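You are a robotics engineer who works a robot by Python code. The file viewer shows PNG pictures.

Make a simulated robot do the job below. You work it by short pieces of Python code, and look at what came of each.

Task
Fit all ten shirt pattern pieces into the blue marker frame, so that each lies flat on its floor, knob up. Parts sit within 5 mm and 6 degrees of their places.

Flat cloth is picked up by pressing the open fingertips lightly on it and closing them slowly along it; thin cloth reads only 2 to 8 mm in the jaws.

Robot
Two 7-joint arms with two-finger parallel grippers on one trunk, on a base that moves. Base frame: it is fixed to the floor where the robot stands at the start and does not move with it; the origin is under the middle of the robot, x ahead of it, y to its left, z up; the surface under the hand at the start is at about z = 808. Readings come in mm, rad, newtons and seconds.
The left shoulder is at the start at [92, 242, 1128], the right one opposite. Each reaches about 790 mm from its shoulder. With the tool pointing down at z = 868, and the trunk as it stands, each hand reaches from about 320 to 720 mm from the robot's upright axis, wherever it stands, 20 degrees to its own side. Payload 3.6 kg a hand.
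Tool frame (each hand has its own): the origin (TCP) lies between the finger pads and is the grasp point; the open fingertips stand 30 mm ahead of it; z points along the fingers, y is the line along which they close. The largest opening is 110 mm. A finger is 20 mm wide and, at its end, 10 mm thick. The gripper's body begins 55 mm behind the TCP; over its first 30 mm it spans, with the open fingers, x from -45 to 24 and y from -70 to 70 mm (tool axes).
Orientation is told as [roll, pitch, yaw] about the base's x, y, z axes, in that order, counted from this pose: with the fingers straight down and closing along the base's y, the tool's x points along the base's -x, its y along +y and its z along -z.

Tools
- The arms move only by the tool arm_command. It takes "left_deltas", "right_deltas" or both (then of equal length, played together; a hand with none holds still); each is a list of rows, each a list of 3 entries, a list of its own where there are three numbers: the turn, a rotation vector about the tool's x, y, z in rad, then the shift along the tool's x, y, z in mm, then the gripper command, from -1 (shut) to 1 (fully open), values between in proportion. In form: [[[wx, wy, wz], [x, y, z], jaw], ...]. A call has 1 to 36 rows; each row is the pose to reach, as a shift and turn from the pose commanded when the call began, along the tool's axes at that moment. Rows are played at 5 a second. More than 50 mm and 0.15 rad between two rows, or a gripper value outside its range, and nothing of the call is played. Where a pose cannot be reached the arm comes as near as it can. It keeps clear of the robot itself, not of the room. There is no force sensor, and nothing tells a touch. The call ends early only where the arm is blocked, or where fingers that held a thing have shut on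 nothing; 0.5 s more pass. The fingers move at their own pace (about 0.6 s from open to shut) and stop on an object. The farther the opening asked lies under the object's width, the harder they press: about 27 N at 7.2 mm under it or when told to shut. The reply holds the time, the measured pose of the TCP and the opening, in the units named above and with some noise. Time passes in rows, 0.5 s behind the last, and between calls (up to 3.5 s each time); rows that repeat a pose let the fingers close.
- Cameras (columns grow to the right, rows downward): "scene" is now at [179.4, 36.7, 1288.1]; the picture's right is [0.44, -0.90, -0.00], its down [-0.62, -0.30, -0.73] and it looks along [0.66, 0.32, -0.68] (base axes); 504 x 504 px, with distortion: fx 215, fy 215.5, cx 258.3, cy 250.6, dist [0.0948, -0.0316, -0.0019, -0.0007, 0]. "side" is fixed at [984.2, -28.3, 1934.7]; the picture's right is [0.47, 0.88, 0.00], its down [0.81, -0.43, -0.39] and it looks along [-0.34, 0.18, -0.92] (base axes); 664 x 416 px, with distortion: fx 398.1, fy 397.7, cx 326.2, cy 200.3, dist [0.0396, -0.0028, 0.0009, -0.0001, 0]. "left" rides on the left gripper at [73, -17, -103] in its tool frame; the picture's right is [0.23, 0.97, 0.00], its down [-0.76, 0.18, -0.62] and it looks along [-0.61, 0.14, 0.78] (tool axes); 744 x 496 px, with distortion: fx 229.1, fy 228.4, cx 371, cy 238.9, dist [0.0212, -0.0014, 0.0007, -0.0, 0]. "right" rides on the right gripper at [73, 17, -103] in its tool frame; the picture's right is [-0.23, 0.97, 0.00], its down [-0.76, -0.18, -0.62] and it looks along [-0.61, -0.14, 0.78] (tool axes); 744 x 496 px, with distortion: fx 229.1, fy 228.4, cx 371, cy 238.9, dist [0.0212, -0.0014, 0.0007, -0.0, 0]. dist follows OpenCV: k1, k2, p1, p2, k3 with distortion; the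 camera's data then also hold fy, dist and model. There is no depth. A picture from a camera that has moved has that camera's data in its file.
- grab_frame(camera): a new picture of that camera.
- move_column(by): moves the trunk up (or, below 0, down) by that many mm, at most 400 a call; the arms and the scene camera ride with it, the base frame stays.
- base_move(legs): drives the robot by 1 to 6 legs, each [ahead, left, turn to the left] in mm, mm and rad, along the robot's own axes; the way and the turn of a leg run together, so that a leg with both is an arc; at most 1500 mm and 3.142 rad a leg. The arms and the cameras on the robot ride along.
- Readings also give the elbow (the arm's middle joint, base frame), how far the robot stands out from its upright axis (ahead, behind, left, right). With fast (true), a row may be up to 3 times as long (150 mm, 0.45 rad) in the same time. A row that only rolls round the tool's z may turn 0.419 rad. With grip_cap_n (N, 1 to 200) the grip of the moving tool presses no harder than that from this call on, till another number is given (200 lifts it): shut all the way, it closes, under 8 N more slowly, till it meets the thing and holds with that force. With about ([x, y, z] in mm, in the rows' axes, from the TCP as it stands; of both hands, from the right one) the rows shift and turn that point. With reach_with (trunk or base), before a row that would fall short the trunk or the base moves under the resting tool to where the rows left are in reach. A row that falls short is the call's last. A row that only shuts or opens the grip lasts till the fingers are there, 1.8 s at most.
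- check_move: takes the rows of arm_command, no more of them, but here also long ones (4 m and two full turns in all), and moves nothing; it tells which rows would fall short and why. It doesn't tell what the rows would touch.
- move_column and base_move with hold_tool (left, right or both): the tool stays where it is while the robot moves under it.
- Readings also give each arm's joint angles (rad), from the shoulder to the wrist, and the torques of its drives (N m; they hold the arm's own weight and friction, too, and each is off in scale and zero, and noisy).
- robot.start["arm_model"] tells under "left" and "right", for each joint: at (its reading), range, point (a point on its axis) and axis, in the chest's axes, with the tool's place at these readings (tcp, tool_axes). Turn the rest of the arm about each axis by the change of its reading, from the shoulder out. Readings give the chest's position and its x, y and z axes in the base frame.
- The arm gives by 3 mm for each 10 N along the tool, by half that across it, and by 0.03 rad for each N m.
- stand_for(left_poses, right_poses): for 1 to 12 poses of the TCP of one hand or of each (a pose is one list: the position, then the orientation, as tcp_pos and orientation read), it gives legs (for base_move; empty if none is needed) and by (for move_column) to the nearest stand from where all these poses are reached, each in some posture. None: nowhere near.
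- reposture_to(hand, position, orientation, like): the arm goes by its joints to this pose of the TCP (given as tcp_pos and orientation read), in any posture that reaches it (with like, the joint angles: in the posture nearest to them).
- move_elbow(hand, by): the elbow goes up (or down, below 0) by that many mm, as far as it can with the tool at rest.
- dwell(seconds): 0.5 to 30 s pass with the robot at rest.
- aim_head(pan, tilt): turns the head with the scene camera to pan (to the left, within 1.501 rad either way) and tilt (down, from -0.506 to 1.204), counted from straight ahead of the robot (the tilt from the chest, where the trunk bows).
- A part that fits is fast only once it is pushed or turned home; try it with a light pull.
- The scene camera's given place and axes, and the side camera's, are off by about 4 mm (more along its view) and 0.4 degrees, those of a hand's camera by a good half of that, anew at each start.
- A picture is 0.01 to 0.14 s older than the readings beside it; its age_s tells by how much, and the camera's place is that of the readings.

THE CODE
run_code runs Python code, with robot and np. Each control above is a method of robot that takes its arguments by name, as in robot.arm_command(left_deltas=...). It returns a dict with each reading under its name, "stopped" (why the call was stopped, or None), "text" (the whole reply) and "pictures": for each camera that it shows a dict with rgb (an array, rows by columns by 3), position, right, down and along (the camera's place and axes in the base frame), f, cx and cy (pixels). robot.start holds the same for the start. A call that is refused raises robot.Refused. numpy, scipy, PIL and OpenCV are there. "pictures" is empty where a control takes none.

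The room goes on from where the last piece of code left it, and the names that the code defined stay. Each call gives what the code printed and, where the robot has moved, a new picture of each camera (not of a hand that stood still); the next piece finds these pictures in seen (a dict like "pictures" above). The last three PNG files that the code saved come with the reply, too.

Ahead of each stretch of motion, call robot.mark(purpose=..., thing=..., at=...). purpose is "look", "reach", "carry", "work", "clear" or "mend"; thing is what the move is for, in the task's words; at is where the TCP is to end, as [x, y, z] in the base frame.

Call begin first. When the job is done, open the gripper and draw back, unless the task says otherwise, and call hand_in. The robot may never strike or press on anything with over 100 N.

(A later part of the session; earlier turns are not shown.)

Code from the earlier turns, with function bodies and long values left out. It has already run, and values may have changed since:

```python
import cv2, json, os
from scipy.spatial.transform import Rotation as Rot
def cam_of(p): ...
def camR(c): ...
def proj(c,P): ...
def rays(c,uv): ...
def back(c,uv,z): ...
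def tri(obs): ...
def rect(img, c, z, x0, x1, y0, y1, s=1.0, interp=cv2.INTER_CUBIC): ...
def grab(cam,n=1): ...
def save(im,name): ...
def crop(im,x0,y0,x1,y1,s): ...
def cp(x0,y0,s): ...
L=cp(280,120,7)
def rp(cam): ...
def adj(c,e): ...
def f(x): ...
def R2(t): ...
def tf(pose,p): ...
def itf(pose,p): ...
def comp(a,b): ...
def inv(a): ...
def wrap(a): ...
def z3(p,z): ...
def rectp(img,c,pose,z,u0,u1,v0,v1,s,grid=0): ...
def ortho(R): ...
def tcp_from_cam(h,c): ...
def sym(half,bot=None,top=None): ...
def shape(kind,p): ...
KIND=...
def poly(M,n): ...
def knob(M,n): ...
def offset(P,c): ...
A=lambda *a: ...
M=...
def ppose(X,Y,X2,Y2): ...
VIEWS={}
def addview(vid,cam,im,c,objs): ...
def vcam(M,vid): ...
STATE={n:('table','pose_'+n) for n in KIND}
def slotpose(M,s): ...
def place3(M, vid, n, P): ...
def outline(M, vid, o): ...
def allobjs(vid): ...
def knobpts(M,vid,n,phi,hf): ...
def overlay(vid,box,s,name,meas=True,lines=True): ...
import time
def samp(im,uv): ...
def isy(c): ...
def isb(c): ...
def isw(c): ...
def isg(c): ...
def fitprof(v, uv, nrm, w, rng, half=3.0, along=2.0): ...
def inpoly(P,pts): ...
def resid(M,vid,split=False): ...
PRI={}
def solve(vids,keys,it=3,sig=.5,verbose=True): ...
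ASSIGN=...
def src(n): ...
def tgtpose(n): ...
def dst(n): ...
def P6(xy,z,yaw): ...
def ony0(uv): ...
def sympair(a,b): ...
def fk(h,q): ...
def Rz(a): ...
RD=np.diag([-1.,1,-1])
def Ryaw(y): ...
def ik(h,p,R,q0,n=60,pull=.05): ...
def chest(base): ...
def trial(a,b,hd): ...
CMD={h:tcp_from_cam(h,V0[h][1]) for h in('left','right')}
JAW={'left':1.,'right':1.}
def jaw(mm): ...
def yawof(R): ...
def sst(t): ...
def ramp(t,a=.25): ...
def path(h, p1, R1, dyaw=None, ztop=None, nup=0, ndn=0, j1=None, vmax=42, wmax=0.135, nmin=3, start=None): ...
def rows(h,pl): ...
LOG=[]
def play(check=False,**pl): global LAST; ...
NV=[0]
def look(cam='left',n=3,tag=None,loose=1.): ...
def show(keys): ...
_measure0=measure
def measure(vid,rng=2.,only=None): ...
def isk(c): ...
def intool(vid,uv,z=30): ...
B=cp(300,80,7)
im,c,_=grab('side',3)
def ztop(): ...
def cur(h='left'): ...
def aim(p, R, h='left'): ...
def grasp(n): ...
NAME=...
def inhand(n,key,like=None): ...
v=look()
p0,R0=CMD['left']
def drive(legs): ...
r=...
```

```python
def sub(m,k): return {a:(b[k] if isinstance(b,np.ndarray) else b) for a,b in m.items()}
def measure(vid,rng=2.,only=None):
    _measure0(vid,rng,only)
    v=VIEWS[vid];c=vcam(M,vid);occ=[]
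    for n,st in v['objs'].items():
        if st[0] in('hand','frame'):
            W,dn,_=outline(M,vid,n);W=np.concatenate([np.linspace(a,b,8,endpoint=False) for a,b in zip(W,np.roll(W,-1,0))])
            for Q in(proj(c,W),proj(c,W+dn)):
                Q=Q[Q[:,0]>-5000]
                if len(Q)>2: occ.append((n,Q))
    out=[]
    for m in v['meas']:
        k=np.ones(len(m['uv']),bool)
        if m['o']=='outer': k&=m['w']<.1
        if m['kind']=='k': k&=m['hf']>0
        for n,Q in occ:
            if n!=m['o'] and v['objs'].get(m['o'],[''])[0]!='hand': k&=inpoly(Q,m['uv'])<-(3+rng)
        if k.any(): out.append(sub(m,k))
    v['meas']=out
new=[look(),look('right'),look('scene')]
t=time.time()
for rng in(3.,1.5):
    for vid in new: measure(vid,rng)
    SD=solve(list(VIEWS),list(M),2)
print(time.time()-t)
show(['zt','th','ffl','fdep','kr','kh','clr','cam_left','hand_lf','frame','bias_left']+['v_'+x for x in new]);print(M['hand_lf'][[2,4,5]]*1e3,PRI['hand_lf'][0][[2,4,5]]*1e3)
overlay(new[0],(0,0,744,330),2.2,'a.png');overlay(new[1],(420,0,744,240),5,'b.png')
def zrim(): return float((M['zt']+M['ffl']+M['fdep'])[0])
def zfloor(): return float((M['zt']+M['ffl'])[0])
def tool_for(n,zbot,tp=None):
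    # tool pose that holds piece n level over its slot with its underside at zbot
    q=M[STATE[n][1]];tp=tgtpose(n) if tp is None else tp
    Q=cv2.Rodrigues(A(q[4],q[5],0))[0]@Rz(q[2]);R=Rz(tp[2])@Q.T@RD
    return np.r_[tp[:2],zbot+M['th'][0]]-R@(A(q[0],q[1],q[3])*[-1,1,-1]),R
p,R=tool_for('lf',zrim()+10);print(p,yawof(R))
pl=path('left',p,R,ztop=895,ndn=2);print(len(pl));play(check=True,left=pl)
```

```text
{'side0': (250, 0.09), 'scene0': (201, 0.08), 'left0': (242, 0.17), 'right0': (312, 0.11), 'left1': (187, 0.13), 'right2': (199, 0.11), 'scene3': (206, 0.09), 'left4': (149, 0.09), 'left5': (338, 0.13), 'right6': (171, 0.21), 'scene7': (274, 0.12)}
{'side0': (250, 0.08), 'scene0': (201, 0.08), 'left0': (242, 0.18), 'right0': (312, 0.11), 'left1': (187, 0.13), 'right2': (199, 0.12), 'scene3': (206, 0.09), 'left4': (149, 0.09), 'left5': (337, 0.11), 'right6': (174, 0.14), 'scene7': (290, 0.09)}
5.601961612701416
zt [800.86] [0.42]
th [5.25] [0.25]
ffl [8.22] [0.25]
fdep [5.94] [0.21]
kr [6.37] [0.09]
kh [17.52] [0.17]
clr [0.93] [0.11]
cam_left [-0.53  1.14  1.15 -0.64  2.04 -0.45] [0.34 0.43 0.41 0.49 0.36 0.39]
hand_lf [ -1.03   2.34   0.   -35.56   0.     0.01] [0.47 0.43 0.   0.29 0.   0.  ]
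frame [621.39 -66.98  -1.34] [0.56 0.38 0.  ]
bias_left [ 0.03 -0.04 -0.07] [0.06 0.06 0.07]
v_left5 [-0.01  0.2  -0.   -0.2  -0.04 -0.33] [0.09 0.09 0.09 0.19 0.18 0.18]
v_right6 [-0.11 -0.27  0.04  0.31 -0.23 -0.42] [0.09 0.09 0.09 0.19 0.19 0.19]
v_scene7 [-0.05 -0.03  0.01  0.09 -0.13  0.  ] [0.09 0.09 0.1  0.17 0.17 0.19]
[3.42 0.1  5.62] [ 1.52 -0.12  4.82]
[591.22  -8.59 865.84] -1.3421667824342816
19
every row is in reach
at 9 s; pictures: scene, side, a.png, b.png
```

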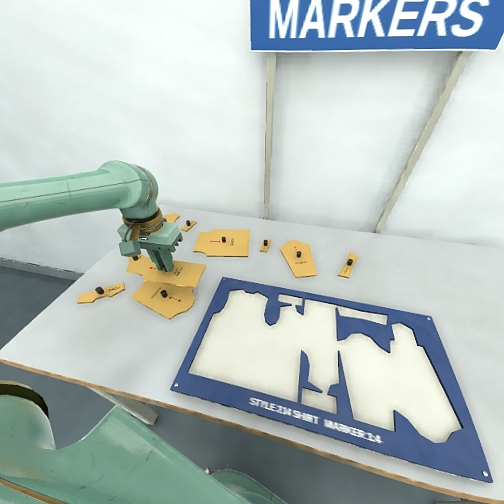

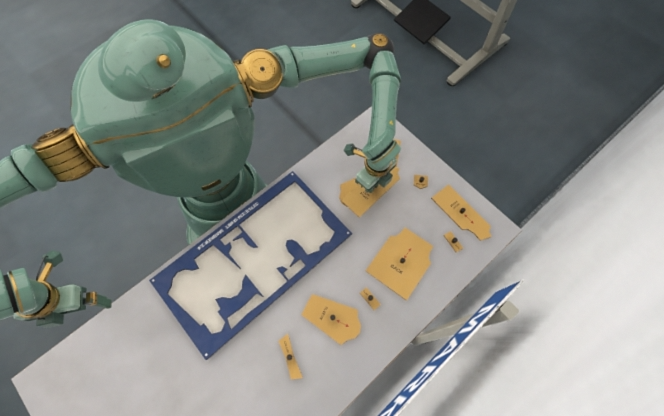

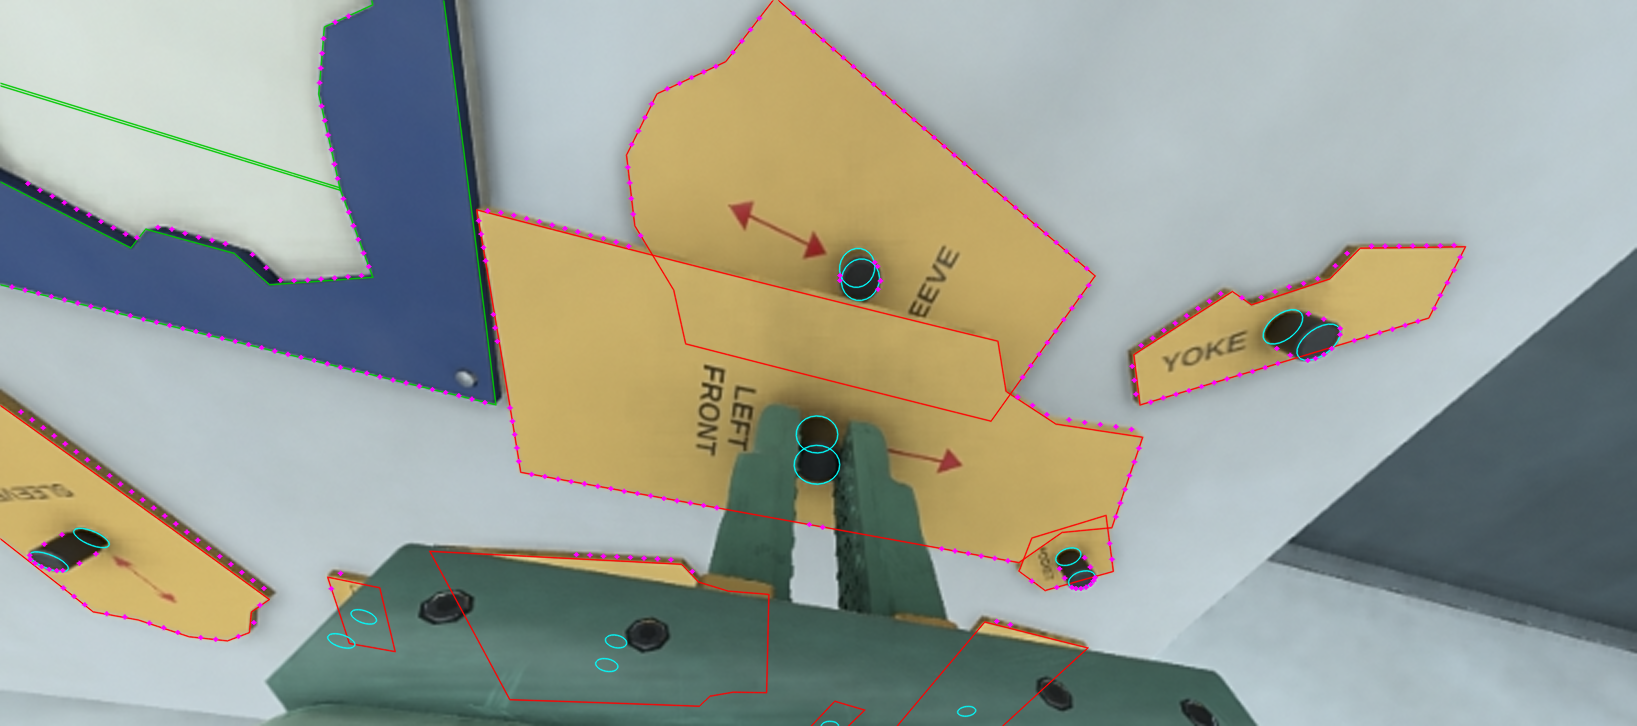

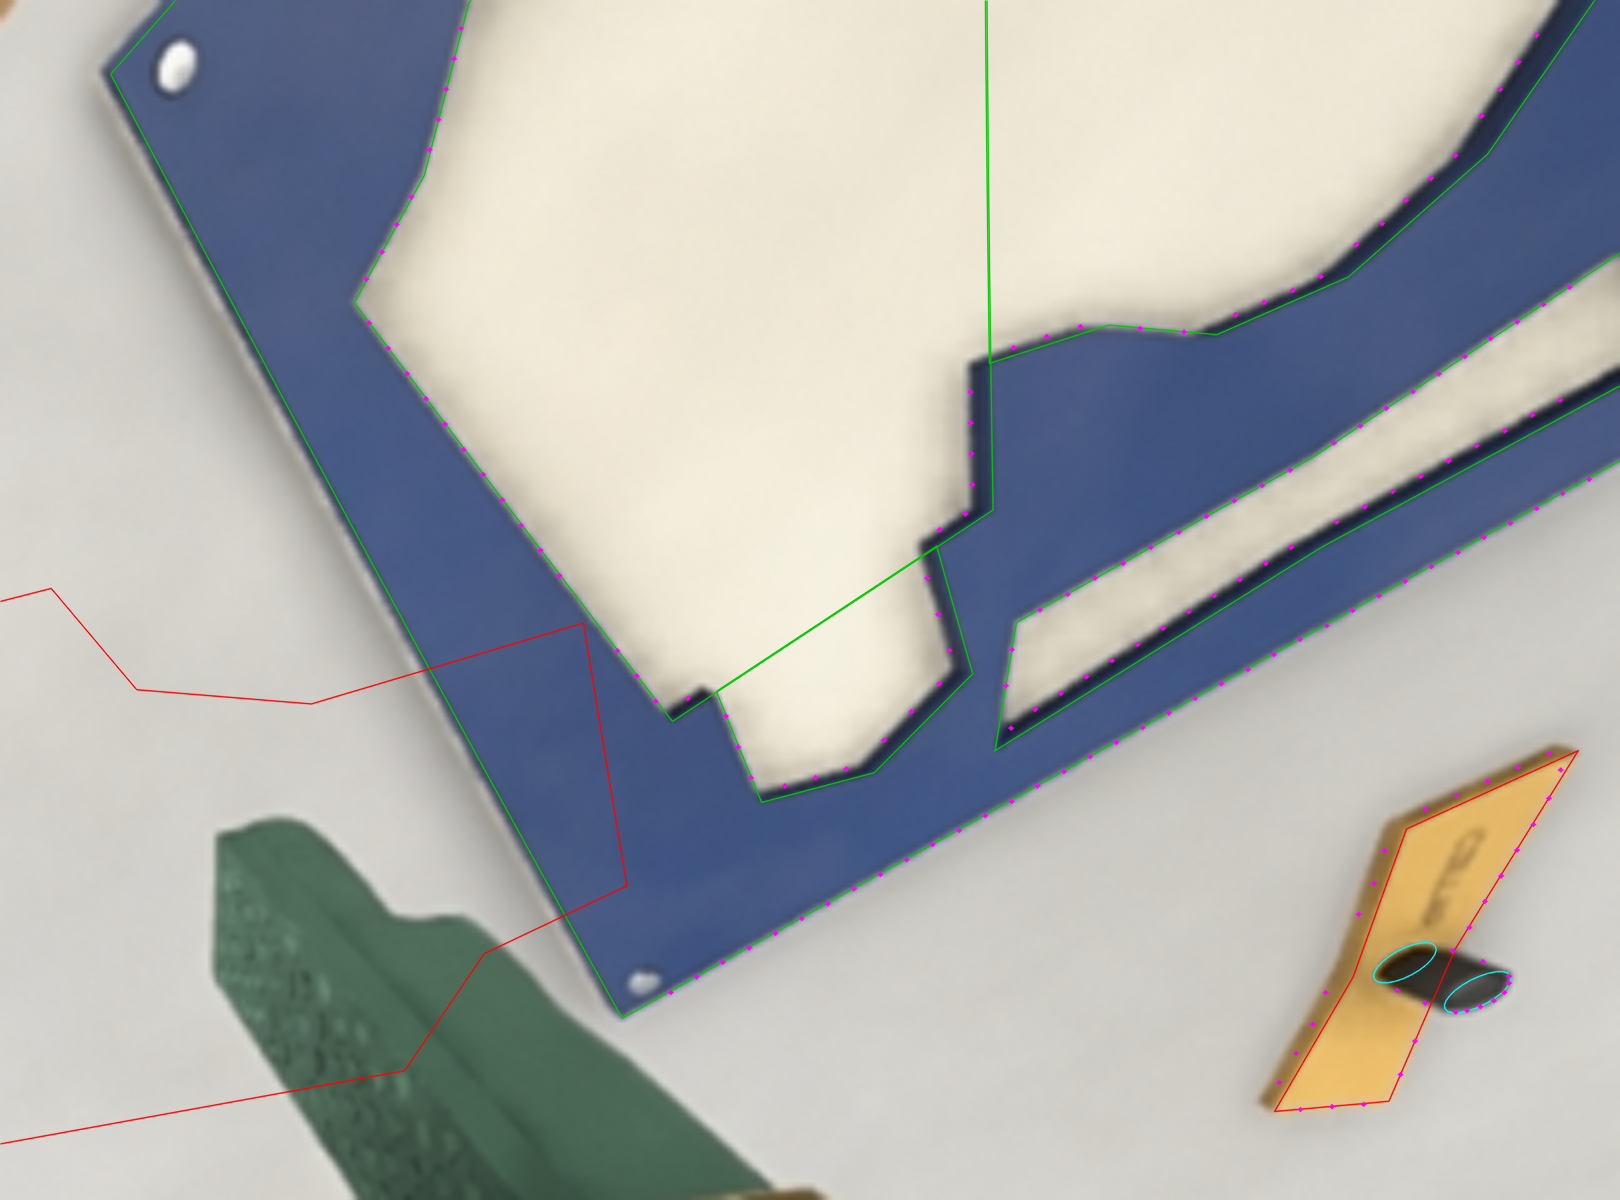

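```python
del VIEWS['right6']['objs']['lf'];measure('right6',1.5)
VP=A(.3,.3,.3,.7,.7,.7)
for vid in VIEWS:
    if vid!='side0':
        M.setdefault('v_'+vid,np.zeros(6));PRI['v_'+vid]=(np.zeros(6),VP.copy())
def look(cam='left',n=3):
    im,c,_=grab(cam,n);NV[0]+=1;vid=f'{cam}{NV[0]}';addview(vid,cam,im,c,STATE)
    if cam=='left': VIEWS[vid]['tcp']=tcp_from_cam(cam,c)
    else: VIEWS[vid]['objs']={k:v for k,v in STATE.items() if v[0]!='hand'}
    M['v_'+vid]=np.zeros(6);PRI['v_'+vid]=(np.zeros(6),VP.copy())
    return vid
robot.mark(purpose='carry',thing=NAME['lf'],at=[*map(float,dst('lf')),850.])
r=play(left=pl)
inhand('lf','hand_lf2',M['hand_lf'])
v=look()
for rng in(4.,1.5):
    measure(v,rng);SD=solve(list(VIEWS),list(M),2)
def err(n,vid):
    # where the held piece is, relative to its slot, as this view sees it (mm, mrad; frame axes)
    v=VIEWS[vid];W=place3(M,vid,n,A([0,0,0],[1,0,0],[0,1,0]));Mm=dict(M);Mm['v_'+vid]=np.zeros(6)
    tp=tgtpose(n);a=np.arctan2(*(W[1]-W[0])[[1,0]]);d=(W[0,:2]-tp[:2])@R2(M['frame'][2])
    return np.r_[d,wrap(a-tp[2])*1e3,W[0,2]-M['th'][0]-zfloor(),(W[1,2]-W[0,2])*1e3,(W[2,2]-W[0,2])*1e3]
show(['zt','th','ffl','fdep','kr','kh','clr','cam_left','hand_lf','hand_lf2','frame','bias_left','v_'+v]);print('err u,v,yaw,height,tilts',err('lf',v))
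overlay(v,(100,0,640,300),3,'a.png')
```

```text
left t 13.1 tcp [590.02  -8.64 867.02] yaw -1.3393 off [-1.2  -0.04  1.18] [-0.18  0.01  2.85] gap 13.2 stopped None
   q [1.304, 0.489, -1.335, 2.145, 2.023, -2.239, 1.03] tq [12.94, -0.76, 8.37, 2.56, 0.08, -0.08, -0.09] elbow [562.0, 274.3, 1002.3] chest [282.1, -88.5, 1131.4]
{'side0': (250, 0.1), 'scene0': (201, 0.07), 'left0': (242, 0.16), 'right0': (312, 0.1), 'left1': (187, 0.09), 'right2': (199, 0.09), 'scene3': (206, 0.08), 'left4': (149, 0.07), 'left5': (337, 0.09), 'right6': (176, 0.06), 'scene7': (290, 0.07), 'left8': (290, 0.1)}
{'side0': (250, 0.1), 'scene0': (201, 0.07), 'left0': (242, 0.16), 'right0': (312, 0.1), 'left1': (187, 0.08), 'right2': (199, 0.09), 'scene3': (206, 0.08), 'left4': (149, 0.07), 'left5': (337, 0.09), 'right6': (176, 0.07), 'scene7': (290, 0.08), 'left8': (328, 0.07)}
zt [801.19] [0.35]
th [5.29] [0.24]
ffl [8.34] [0.23]
fdep [5.8] [0.19]
kr [6.42] [0.09]
kh [17.47] [0.15]
clr [0.83] [0.1]
cam_left [-0.1   0.8   0.54  1.1   0.8  -0.51] [0.25 0.35 0.32 0.65 0.65 0.71]
hand_lf [ -2.06   2.35   0.   -35.35  -0.     0.01] [0.36 0.4  0.   0.24 0.   0.  ]
hand_lf2 [ -2.21   2.6    0.   -35.76  -0.     0.01] [0.34 0.38 0.   0.24 0.   0.  ]
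frame [619.51 -67.57  -1.34] [0.37 0.37 0.  ]
bias_left [ 0.03 -0.04 -0.06] [0.06 0.05 0.07]
v_left8 [ 0.09 -0.13  0.34  0.45  0.17 -1.36] [0.28 0.24 0.23 0.58 0.56 0.51]
err u,v,yaw,height,tilts [-1.71  0.52  4.   16.43  0.77 -4.46]
at 13 s; pictures: scene, left, side, a.png
```

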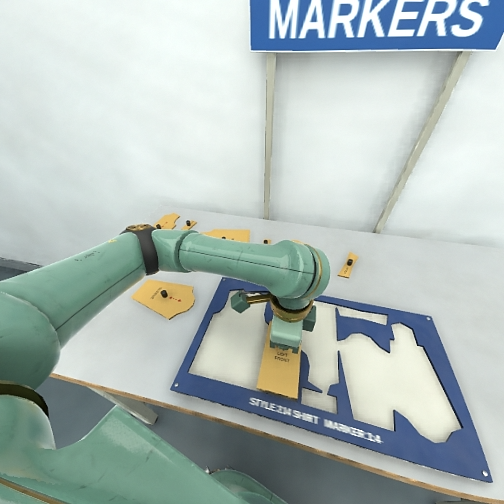

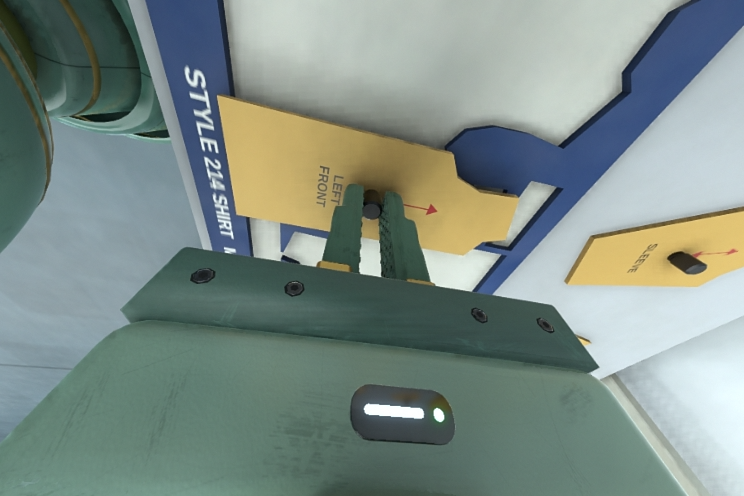

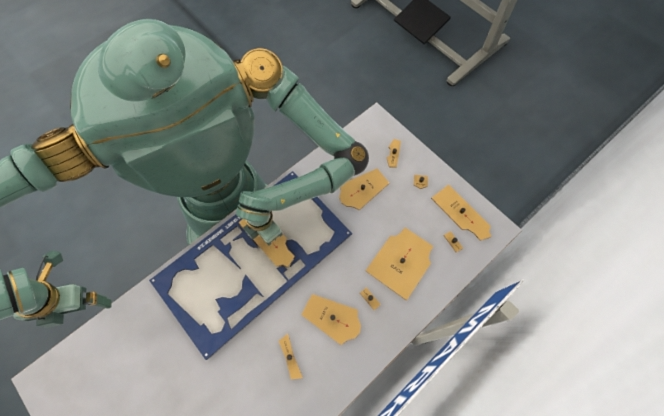

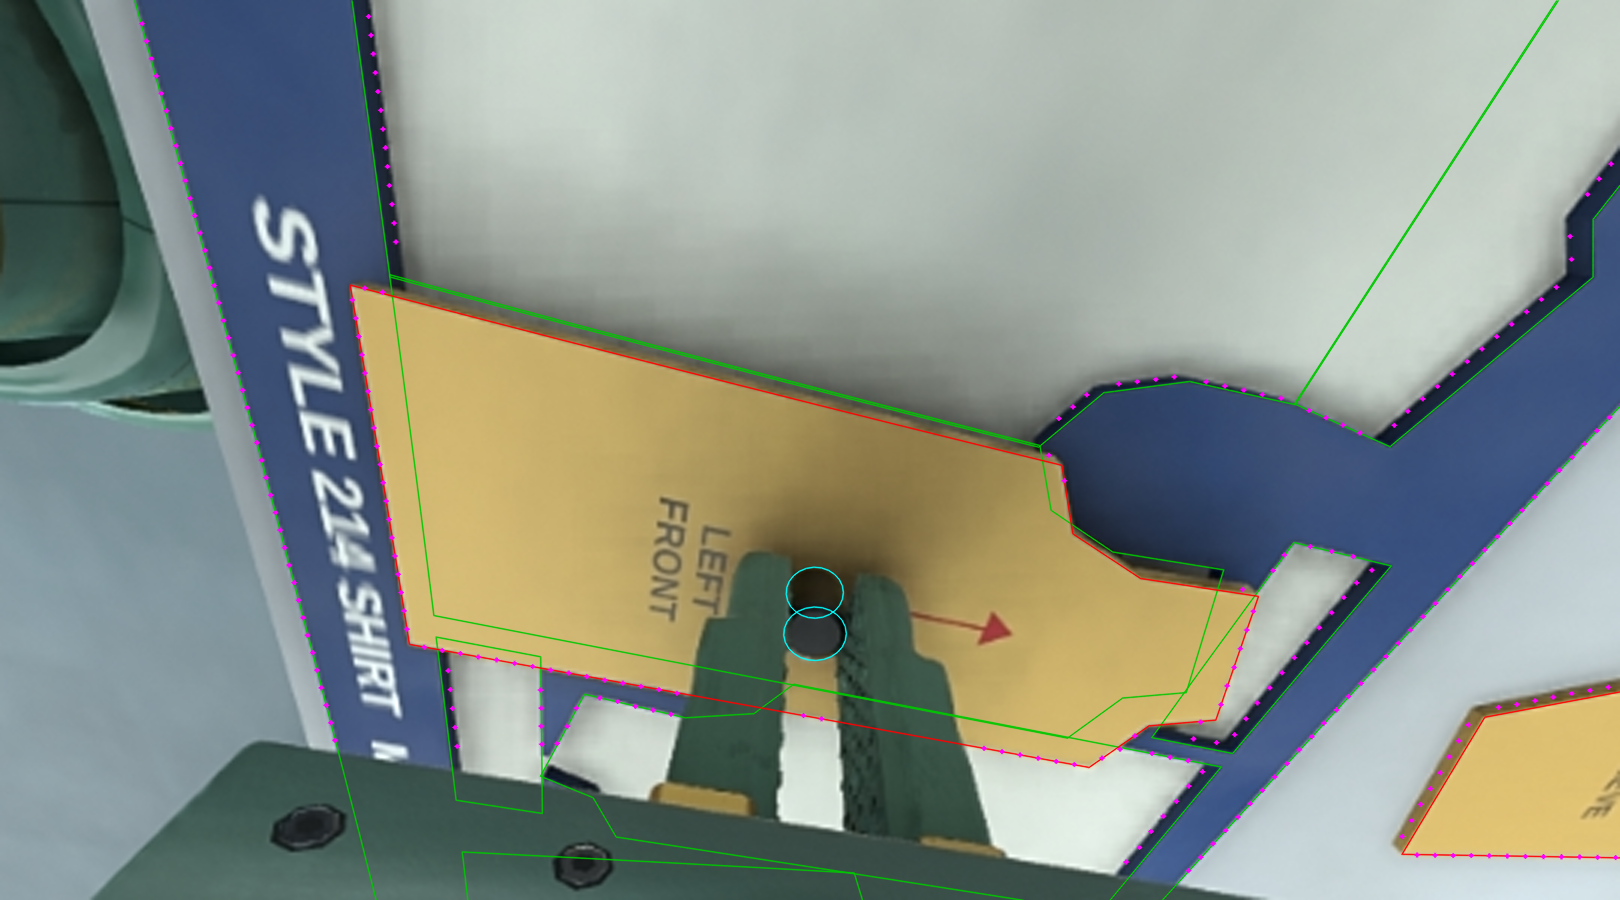

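```python
def vtcp(M,vid):
    v=VIEWS[vid];p,Rt=v['tcp'];R=v['R'];e=M['cam_'+v['cam']];e2=e+M['v_'+vid]
    c0=v['c']['position']+e[:3]@R;c1=v['c']['position']+e2[:3]@R
    Q=R.T@cv2.Rodrigues(e2[3:]*1e-3)[0]@cv2.Rodrigues(e[3:]*1e-3)[0].T@R
    return c1+Q@(p-c0),Q@Rt
def place3(M,vid,n,P):
    st=VIEWS[vid]['objs'][n];q=M[st[1]]
    if st[0]=='table': return np.c_[tf(q,P[:,:2]),P[:,2]+M['zt']+M['th']]
    Q=np.c_[P[:,:2]@R2(q[2]).T,P[:,2]]@cv2.Rodrigues(A(q[4],q[5],0))[0].T+A(q[0],q[1],q[3])
    if st[0]=='frame': return Q+A(0,0,(M['zt']+M['ffl']+M['th'])[0])
    p,Rt=vtcp(M,vid);return p+(Q*[-1,1,-1])@Rt.T
def handfrom(n,vid):
    # in-hand pose from the view in which the gripped piece still lay on the table
    p,R=vtcp(M,vid);q=M[VIEWS[vid]['objs'][n][1]];t=(R.T@(np.r_[q[:2],ztop()]-p))*[-1,1,-1]
    Q=RD@R.T@Rz(q[2]);a=np.arctan2(Q[1,0],Q[0,0]);tl=Rot.from_matrix(Q@Rz(-a)).as_rotvec()
    return A(t[0],t[1],a,t[2],tl[0],tl[1])
for k in('hand_lf','hand_lf2'): PRI[k][1][3]=1.
measure(v,1.5);SD=solve(list(VIEWS),list(M),2,verbose=False)
K6=A(1,1,1e3,1,1e3,1e3)
print(handfrom('lf','left4')*K6,M['hand_lf']*K6,M['hand_lf2']*K6,sep='\n');print(err('lf',v))
def target(n,vid,zbot,tp=None):
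    p,R=tool_for(n,zbot,tp);pm,Rm=vtcp(M,vid);pc,Rc_=CMD['left'];return pc+(p-pm),R@Rm.T@Rc_
def lower(n,vid,zbot,fr=((.8,.35),(1,.8),(1,1)),tp=None):
    p,R=target(n,vid,zbot,tp);p0,R0=CMD['left'];pl=[];print('step',p-p0,Rot.from_matrix(R@R0.T).as_rotvec()*1e3)
    assert np.linalg.norm((p-p0)[:2])<6
    for s,sz in fr:
        q=p0+s*(p-p0);q[2]=p0[2]+sz*(p[2]-p0[2]);pl.append((q,R,-1.))
    return play(left=pl)
def track(n,rngs=(3.,1.5)):
    old=M[STATE[n][1]];key=f'hand_{n}_{NV[0]+1}';inhand(n,key,old);PRI[key][1][3]=.5;v=look()
    for rng in rngs: measure(v,rng);solve([v],[key,'v_'+v],3,verbose=rng==rngs[-1])
    print('in hand',M[key]*K6,'view',M['v_'+v]);print('ERR u,v,yaw,height,tilts',err(n,v));return v
r=lower('lf',v,zrim()+1.5)
v=track('lf');overlay(v,(150,40,600,300),3.6,'a.png')
```

```text
[ -2.17   2.43   2.73 -35.58  -0.43   4.49]
[ -2.11   2.36   2.69 -35.63  -0.4    6.78]
[ -2.22   2.45   1.63 -35.57  -2.68   2.41]
[-1.7   0.44  4.78 16.3   3.05 -3.61]
step [-0.16 -1.88 -9.01] [ 3.8  -2.82 -4.78]
left t 14.3 tcp [589.13 -11.96 858.38] yaw -1.3453 off [-1.94 -1.49  1.54] [ 0.63 -2.23  1.63] gap 13.2 stopped None
   q [1.283, 0.478, -1.346, 2.14, 1.986, -2.236, 1.021] tq [12.17, -0.85, 8.02, 2.33, -0.02, -0.07, -0.04] elbow [558.7, 275.1, 999.0] chest [282.0, -89.6, 1132.9]
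{'left9': (329, 0.09)}
in hand [ -2.19   2.51   1.36 -35.51  -2.61   4.16] view [ 0.22 -0.58 -0.07 -0.42  1.07  0.51]
ERR u,v,yaw,height,tilts [ 0.76 -0.71 -2.4   7.9  -1.58  4.42]
at 14 s; pictures: scene, left, side, a.png
```

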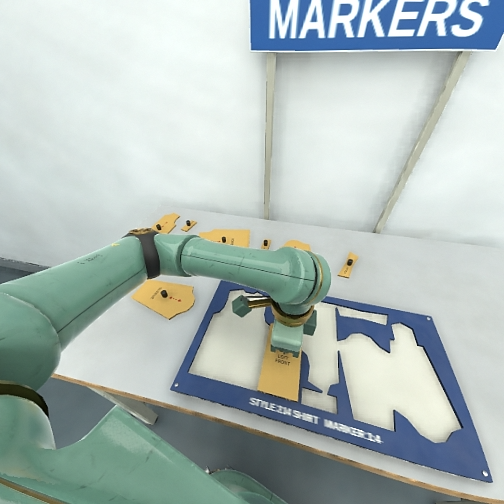

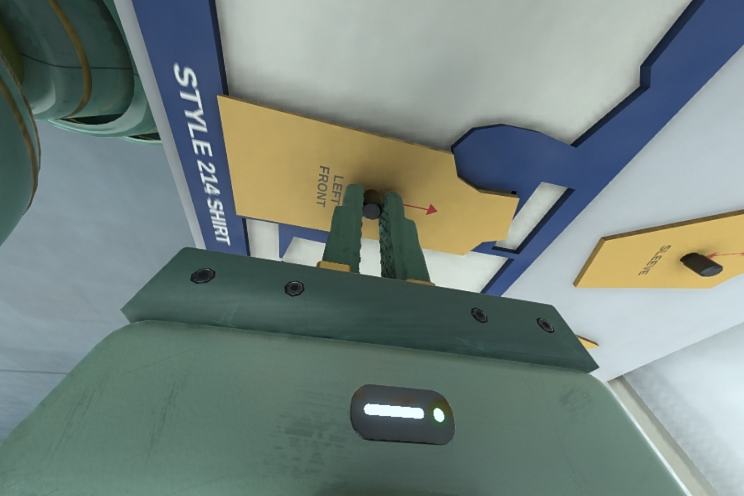

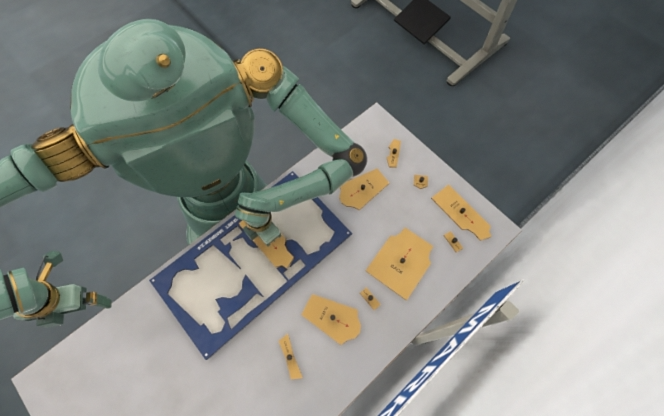

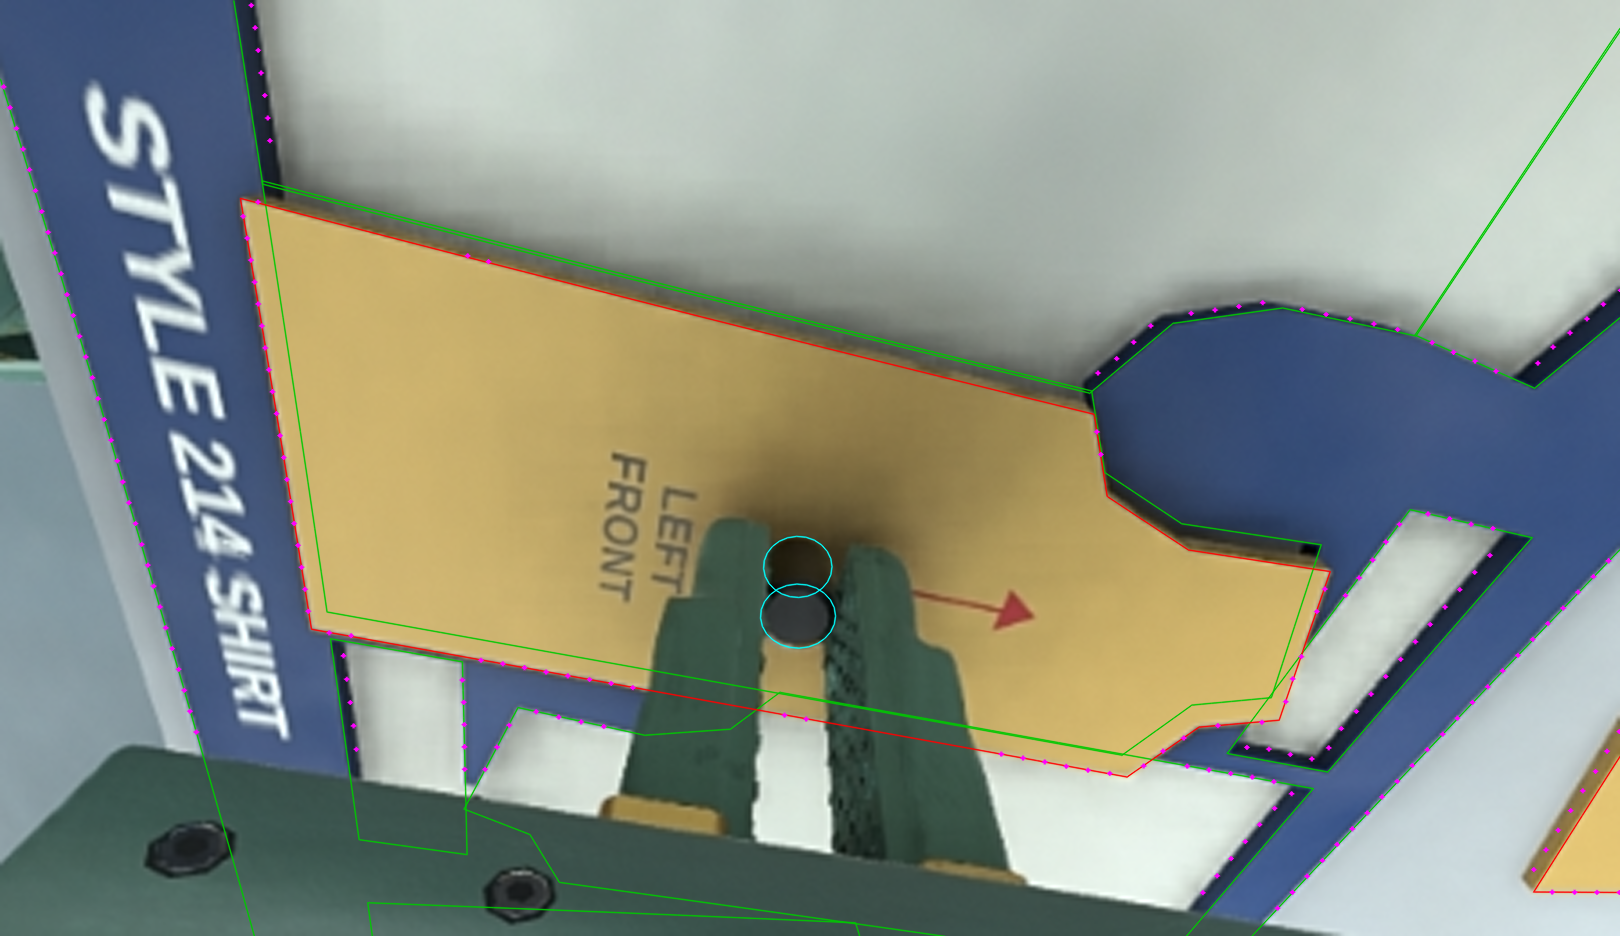

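```python
print(VIEWS[v]['tcp'][0],tcp_from_cam('left',grab('left')[1])[0],LAST['robot x, y, heading'],LAST['chest axes'])
def target(n,vid,zbot,tp=None,gt=.5):
    p,R=tool_for(n,zbot,tp);pm,Rm=vtcp(M,vid);pc,Rc_=CMD['left']
    w=Rot.from_matrix(R@Rm.T).as_rotvec();w[:2]*=gt;Q=Rot.from_rotvec(w).as_matrix()
    tip=A(0,0,38);return pc+(p+R@tip)-(pm+Q@Rm@tip),Q@Rc_
r=lower('lf',v,zrim()+.7,fr=((1,1),))
v=track('lf')
```

```text
[589.13 -11.96 858.38] [589.13 -11.96 858.38] [210.1, -87.6, 0.0] [[0.9795, 0.0032, -0.2014], [-0.0032, 1.0, 0.0002], [0.2014, 0.0005, 0.9795]]
step [ 0.59  0.94 -1.38] [-1.27  1.97  2.41]
left t 14.8 tcp [589.72  -9.91 857.14] yaw -1.3438 off [-1.93 -0.37  1.69] [ 1.89 -6.1   0.73] gap 13.2 stopped None
   q [1.281, 0.482, -1.342, 2.136, 1.983, -2.234, 1.014] tq [11.92, -0.01, 8.26, 2.5, -0.04, -0.03, -0.05] elbow [559.1, 276.1, 997.4] chest [282.0, -89.5, 1132.9]
{'left10': (342, 0.09)}
in hand [ -2.24   2.52   2.28 -35.51  -2.81   2.05] view [ 0.4   0.55  0.12  0.07 -0.94  0.8 ]
ERR u,v,yaw,height,tilts [-0.21  0.5  -1.48  7.19  0.81  4.59]
at 15 s; pictures: scene, side
```

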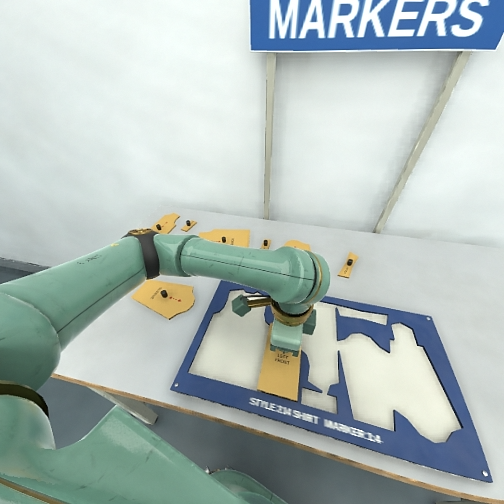

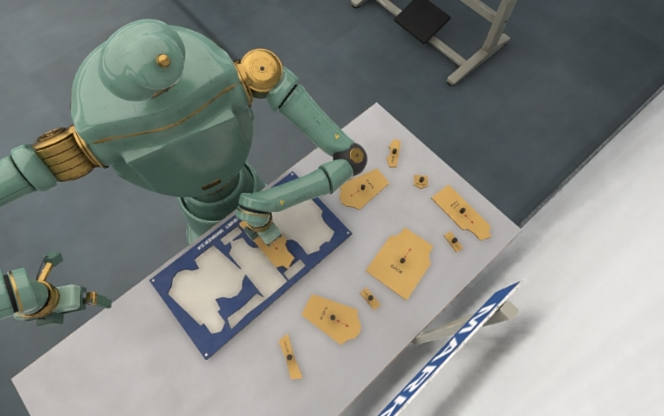

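```python
VP=A(.5,.5,.5,1.5,1.5,1.5)
for vid in VIEWS:
    if vid!='side0': PRI['v_'+vid]=(np.zeros(6),VP.copy())
SD=solve(list(VIEWS),list(M),2,verbose=False);print(err('lf',v));show(['zt','th','ffl','fdep','clr'])
r=lower('lf',v,zfloor()-.7,fr=((1,.2),(1,.6),(1,1)))
v=track('lf');overlay(v,(150,40,600,300),3.6,'a.png',lines=False,meas=False)
```

```text
[-0.17  0.52 -1.22  7.17  1.05  4.5 ]
zt [801.19] [0.44]
th [5.28] [0.24]
ffl [8.24] [0.22]
fdep [5.86] [0.16]
clr [0.8] [0.1]
step [-0.39 -0.29 -7.86] [0.   2.31 1.22]
left t 15.9 tcp [590.85 -11.04 850.14] yaw -1.3457 off [-0.41 -1.21  2.55] [-1.63 -1.17 -2.38] gap 13.2 stopped None
   q [1.257, 0.483, -1.34, 2.128, 1.958, -2.224, 0.993] tq [11.18, -0.22, 7.99, 2.22, -0.14, 0.01, -0.09] elbow [557.4, 274.8, 990.9] chest [281.9, -89.6, 1132.9]
{'left11': (374, 0.08)}
in hand [ -2.19   2.45   1.27 -35.65   0.88   5.92] view [-1.12 -0.99 -0.63  0.17 -0.58 -1.08]
ERR u,v,yaw,height,tilts [ 0.01 -0.63 -2.28 -0.37 -1.16 -0.45]
at 16 s; pictures: scene, left, side, a.png
```

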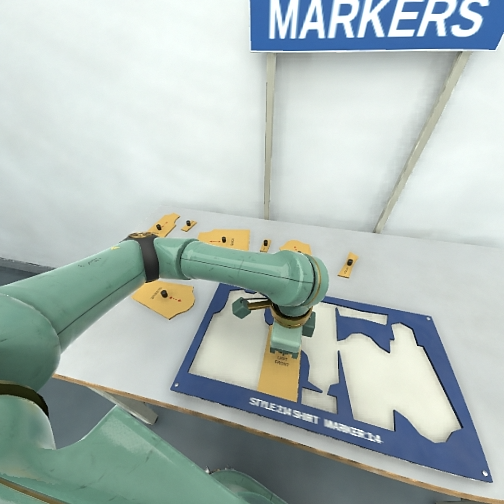

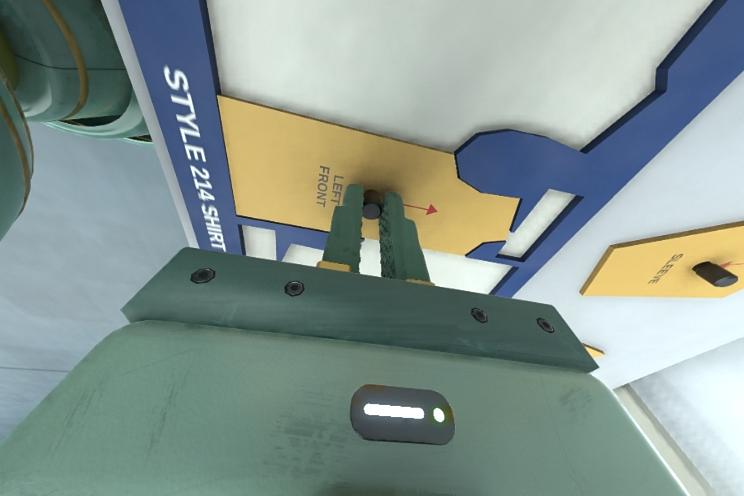

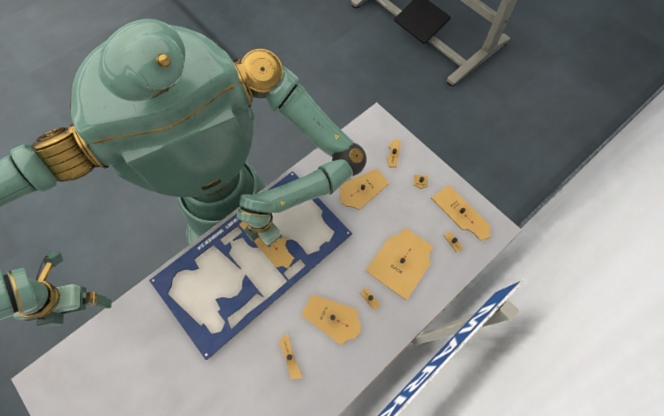

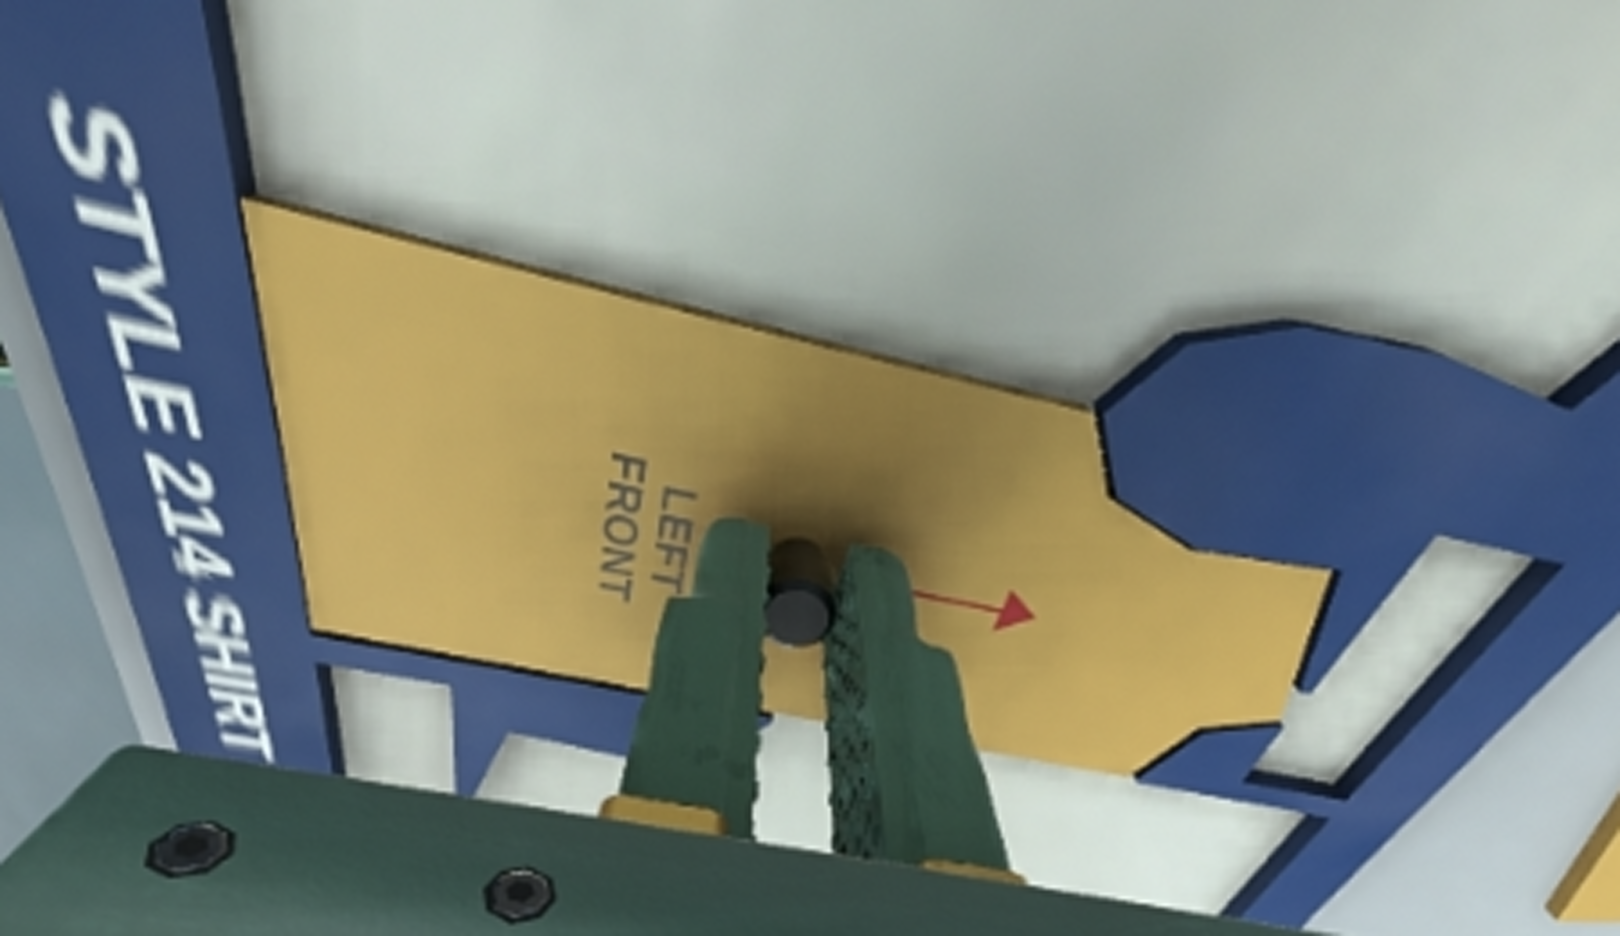

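```python
def release(n,vid):
    W=place3(M,vid,n,A([0,0,0],[1,0,0]));p0,R0=CMD['left'];j=jaw(38)
    robot.mark(purpose='clear',thing=NAME[n],at=[*map(float,p0+A(0,0,38))])
    r=play(left=[(p0,R0,j)]+[(p0+A(0,0,z),R0,j) for z in(9,27,38)])
    k='put_'+n;M[k]=A(W[0,0],W[0,1],np.arctan2(*(W[1]-W[0])[[1,0]]),0,0,0);PRI[k]=(M[k].copy(),A(1,1,.02,.05,.0005,.0005));STATE[n]=('frame',k)
    v=look()
    for rng in(3.,1.5): measure(v,rng);solve([v],[k,'v_'+v],3,verbose=rng<2)
    puterr(n);return v
def puterr(n):
    q=M['put_'+n];tp=tgtpose(n);print('PUT',n,np.r_[(q[:2]-tp[:2])@R2(M['frame'][2]),wrap(q[2]-tp[2])*1e3])
v=release('lf',v);overlay(v,(150,20,600,280),3.6,'a.png',lines=False)
def dyaw(n):
    d=wrap(tgtpose(n)[2]-M['pose_'+n][2])
    return d-2*np.pi if d>2.9 else d
def reachpath(n,yd):
    ys=yd-dyaw(n);return path('left',np.r_[src(n),ztop()+35+30],Ryaw(ys),dyaw=ys-yawof(CMD['left'][1]),ztop=890,ndn=0)
def precheck(n,yd):
    pl=reachpath(n,yd);p2=path('left',np.r_[dst(n),855],Ryaw(yd),dyaw=dyaw(n),ztop=895,nup=2,ndn=2,start=(np.r_[src(n),841],pl[-1][1]))
    full=pl[1::2]+[pl[-1],(np.r_[src(n),841],pl[-1][1],pl[-1][2])]+p2[1::2]+[p2[-1]]
    print(n,len(pl),len(p2),'src yaw',yd-dyaw(n));play(check=True,left=full);return pl
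pl=precheck('back',-1.34)
```

```text
left t 17.4 tcp [590.71  -9.22 887.15] yaw -1.3440 off [-0.56  0.6   1.56] [-2.06 -0.58 -0.66] gap 37.8 stopped None
   q [1.384, 0.487, -1.349, 2.159, 2.091, -2.224, 1.049] tq [12.44, 0.06, 8.05, 1.97, 0.08, 0.0, -0.05] elbow [568.5, 276.7, 1026.4] chest [282.0, -89.6, 1132.9]
{'left12': (337, 0.09)}
PUT lf [-0.03 -0.64 -1.1 ]
back 18 22 src yaw 0.43792447657354105
every row is in reach
at 17 s; pictures: scene, left, side, a.png
```

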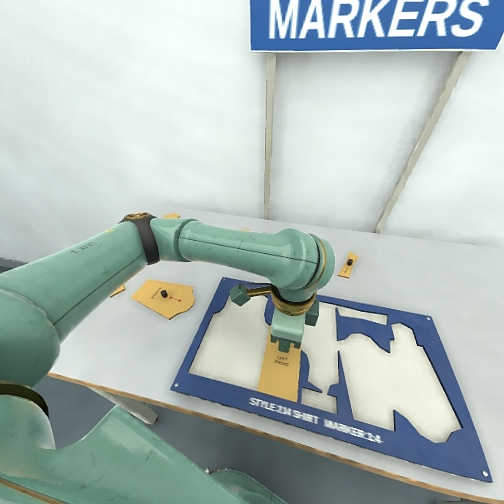

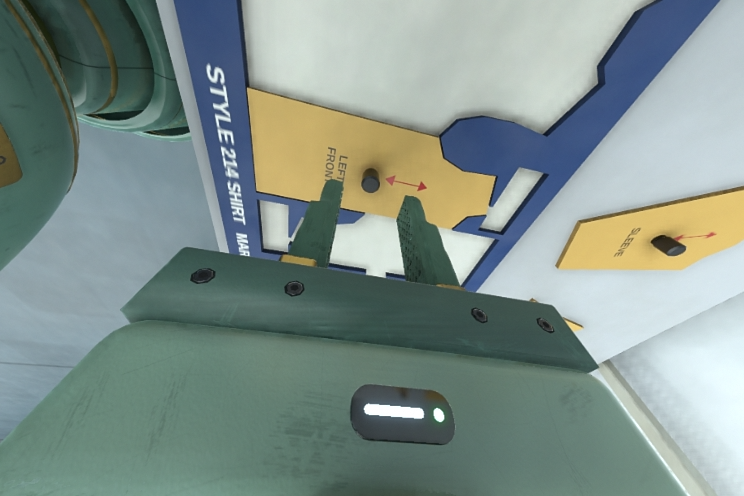

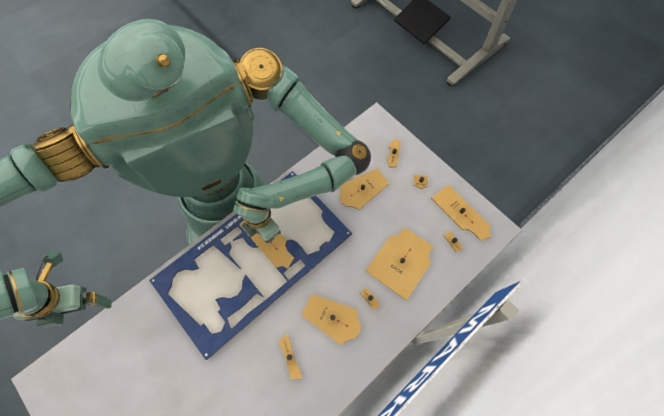

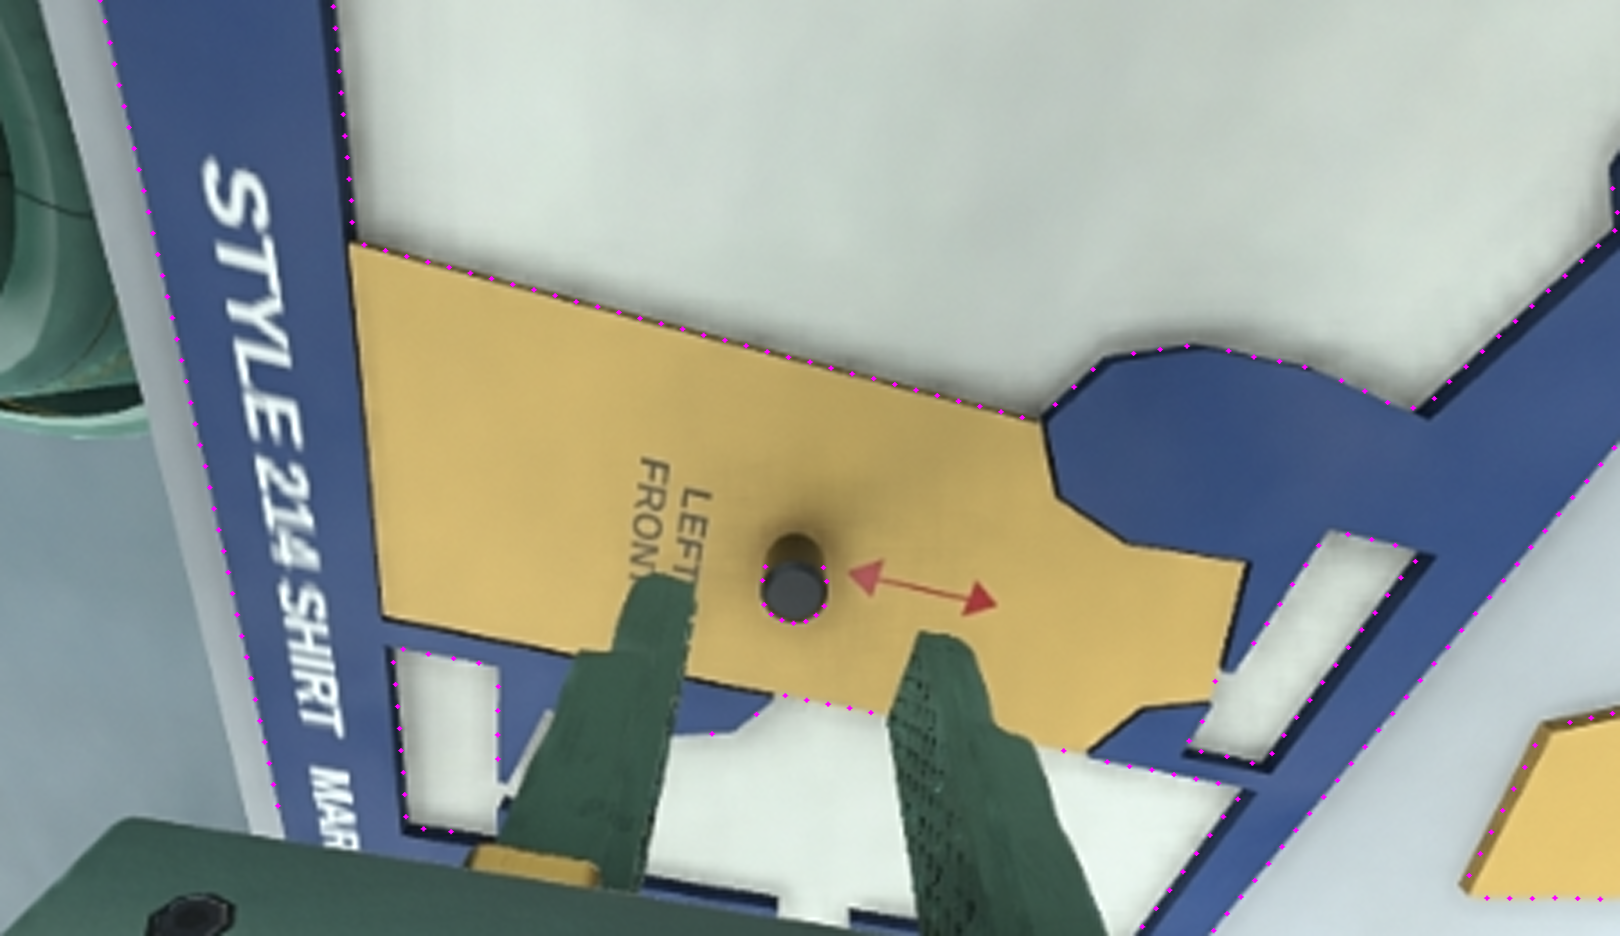

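```python
def reach(n,pl):
    robot.mark(purpose='reach',thing=NAME[n],at=[*map(float,src(n)),ztop()+35])
    r=play(left=pl);assert not r['stopped']
    v=look();old=src(n).copy();k=KIND[n]
    for rng in(4.,1.5):
        measure(v,rng);solve([v],['v_'+v,'pose_'+n],3,verbose=False) if rng>2 else None
    vs=[x for x in VIEWS if any(m['o'] in(n,'S:'+ASSIGN[n]) for m in VIEWS[x]['meas'])]
    solve(list(VIEWS),['v_'+v,'sh_'+k,'kn_'+k]+[x for x in M if x.startswith(('pose_','slot_'))],2,verbose=False)
    rr=resid(M,v);print('fit',len(rr),1.48*np.median(abs(rr)),'knob moved',src(n)-old,'view',M['v_'+v],'kn',M['kn_'+k],'shape',M['sh_'+k])
    return v
v=reach('back',pl);overlay(v,(100,0,640,300),3,'a.png')
```

```text
left t 21.4 tcp [831.46 300.93 874.39] yaw 0.4375 off [-2.26 -0.05  2.92] [-2.84 -0.34 -0.47] gap 37.8 stopped None
   q [1.466, 0.717, -1.166, 0.998, 1.916, -1.965, 1.309] tq [16.71, 1.83, 7.17, 1.83, -0.08, 0.01, -0.05] elbow [544.6, 338.4, 1062.3] chest [282.8, -88.4, 1131.1]
fit 287 0.10843319459943225 knob moved [-0.09  0.19] view [ 0.42  0.24  0.92 -0.15  0.85 -0.17] kn [0.   0.57] shape [69.39 46.76 56.4  54.75 50.36 71.23 49.43 94.53]
at 21 s; pictures: scene, left, side, a.png
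```

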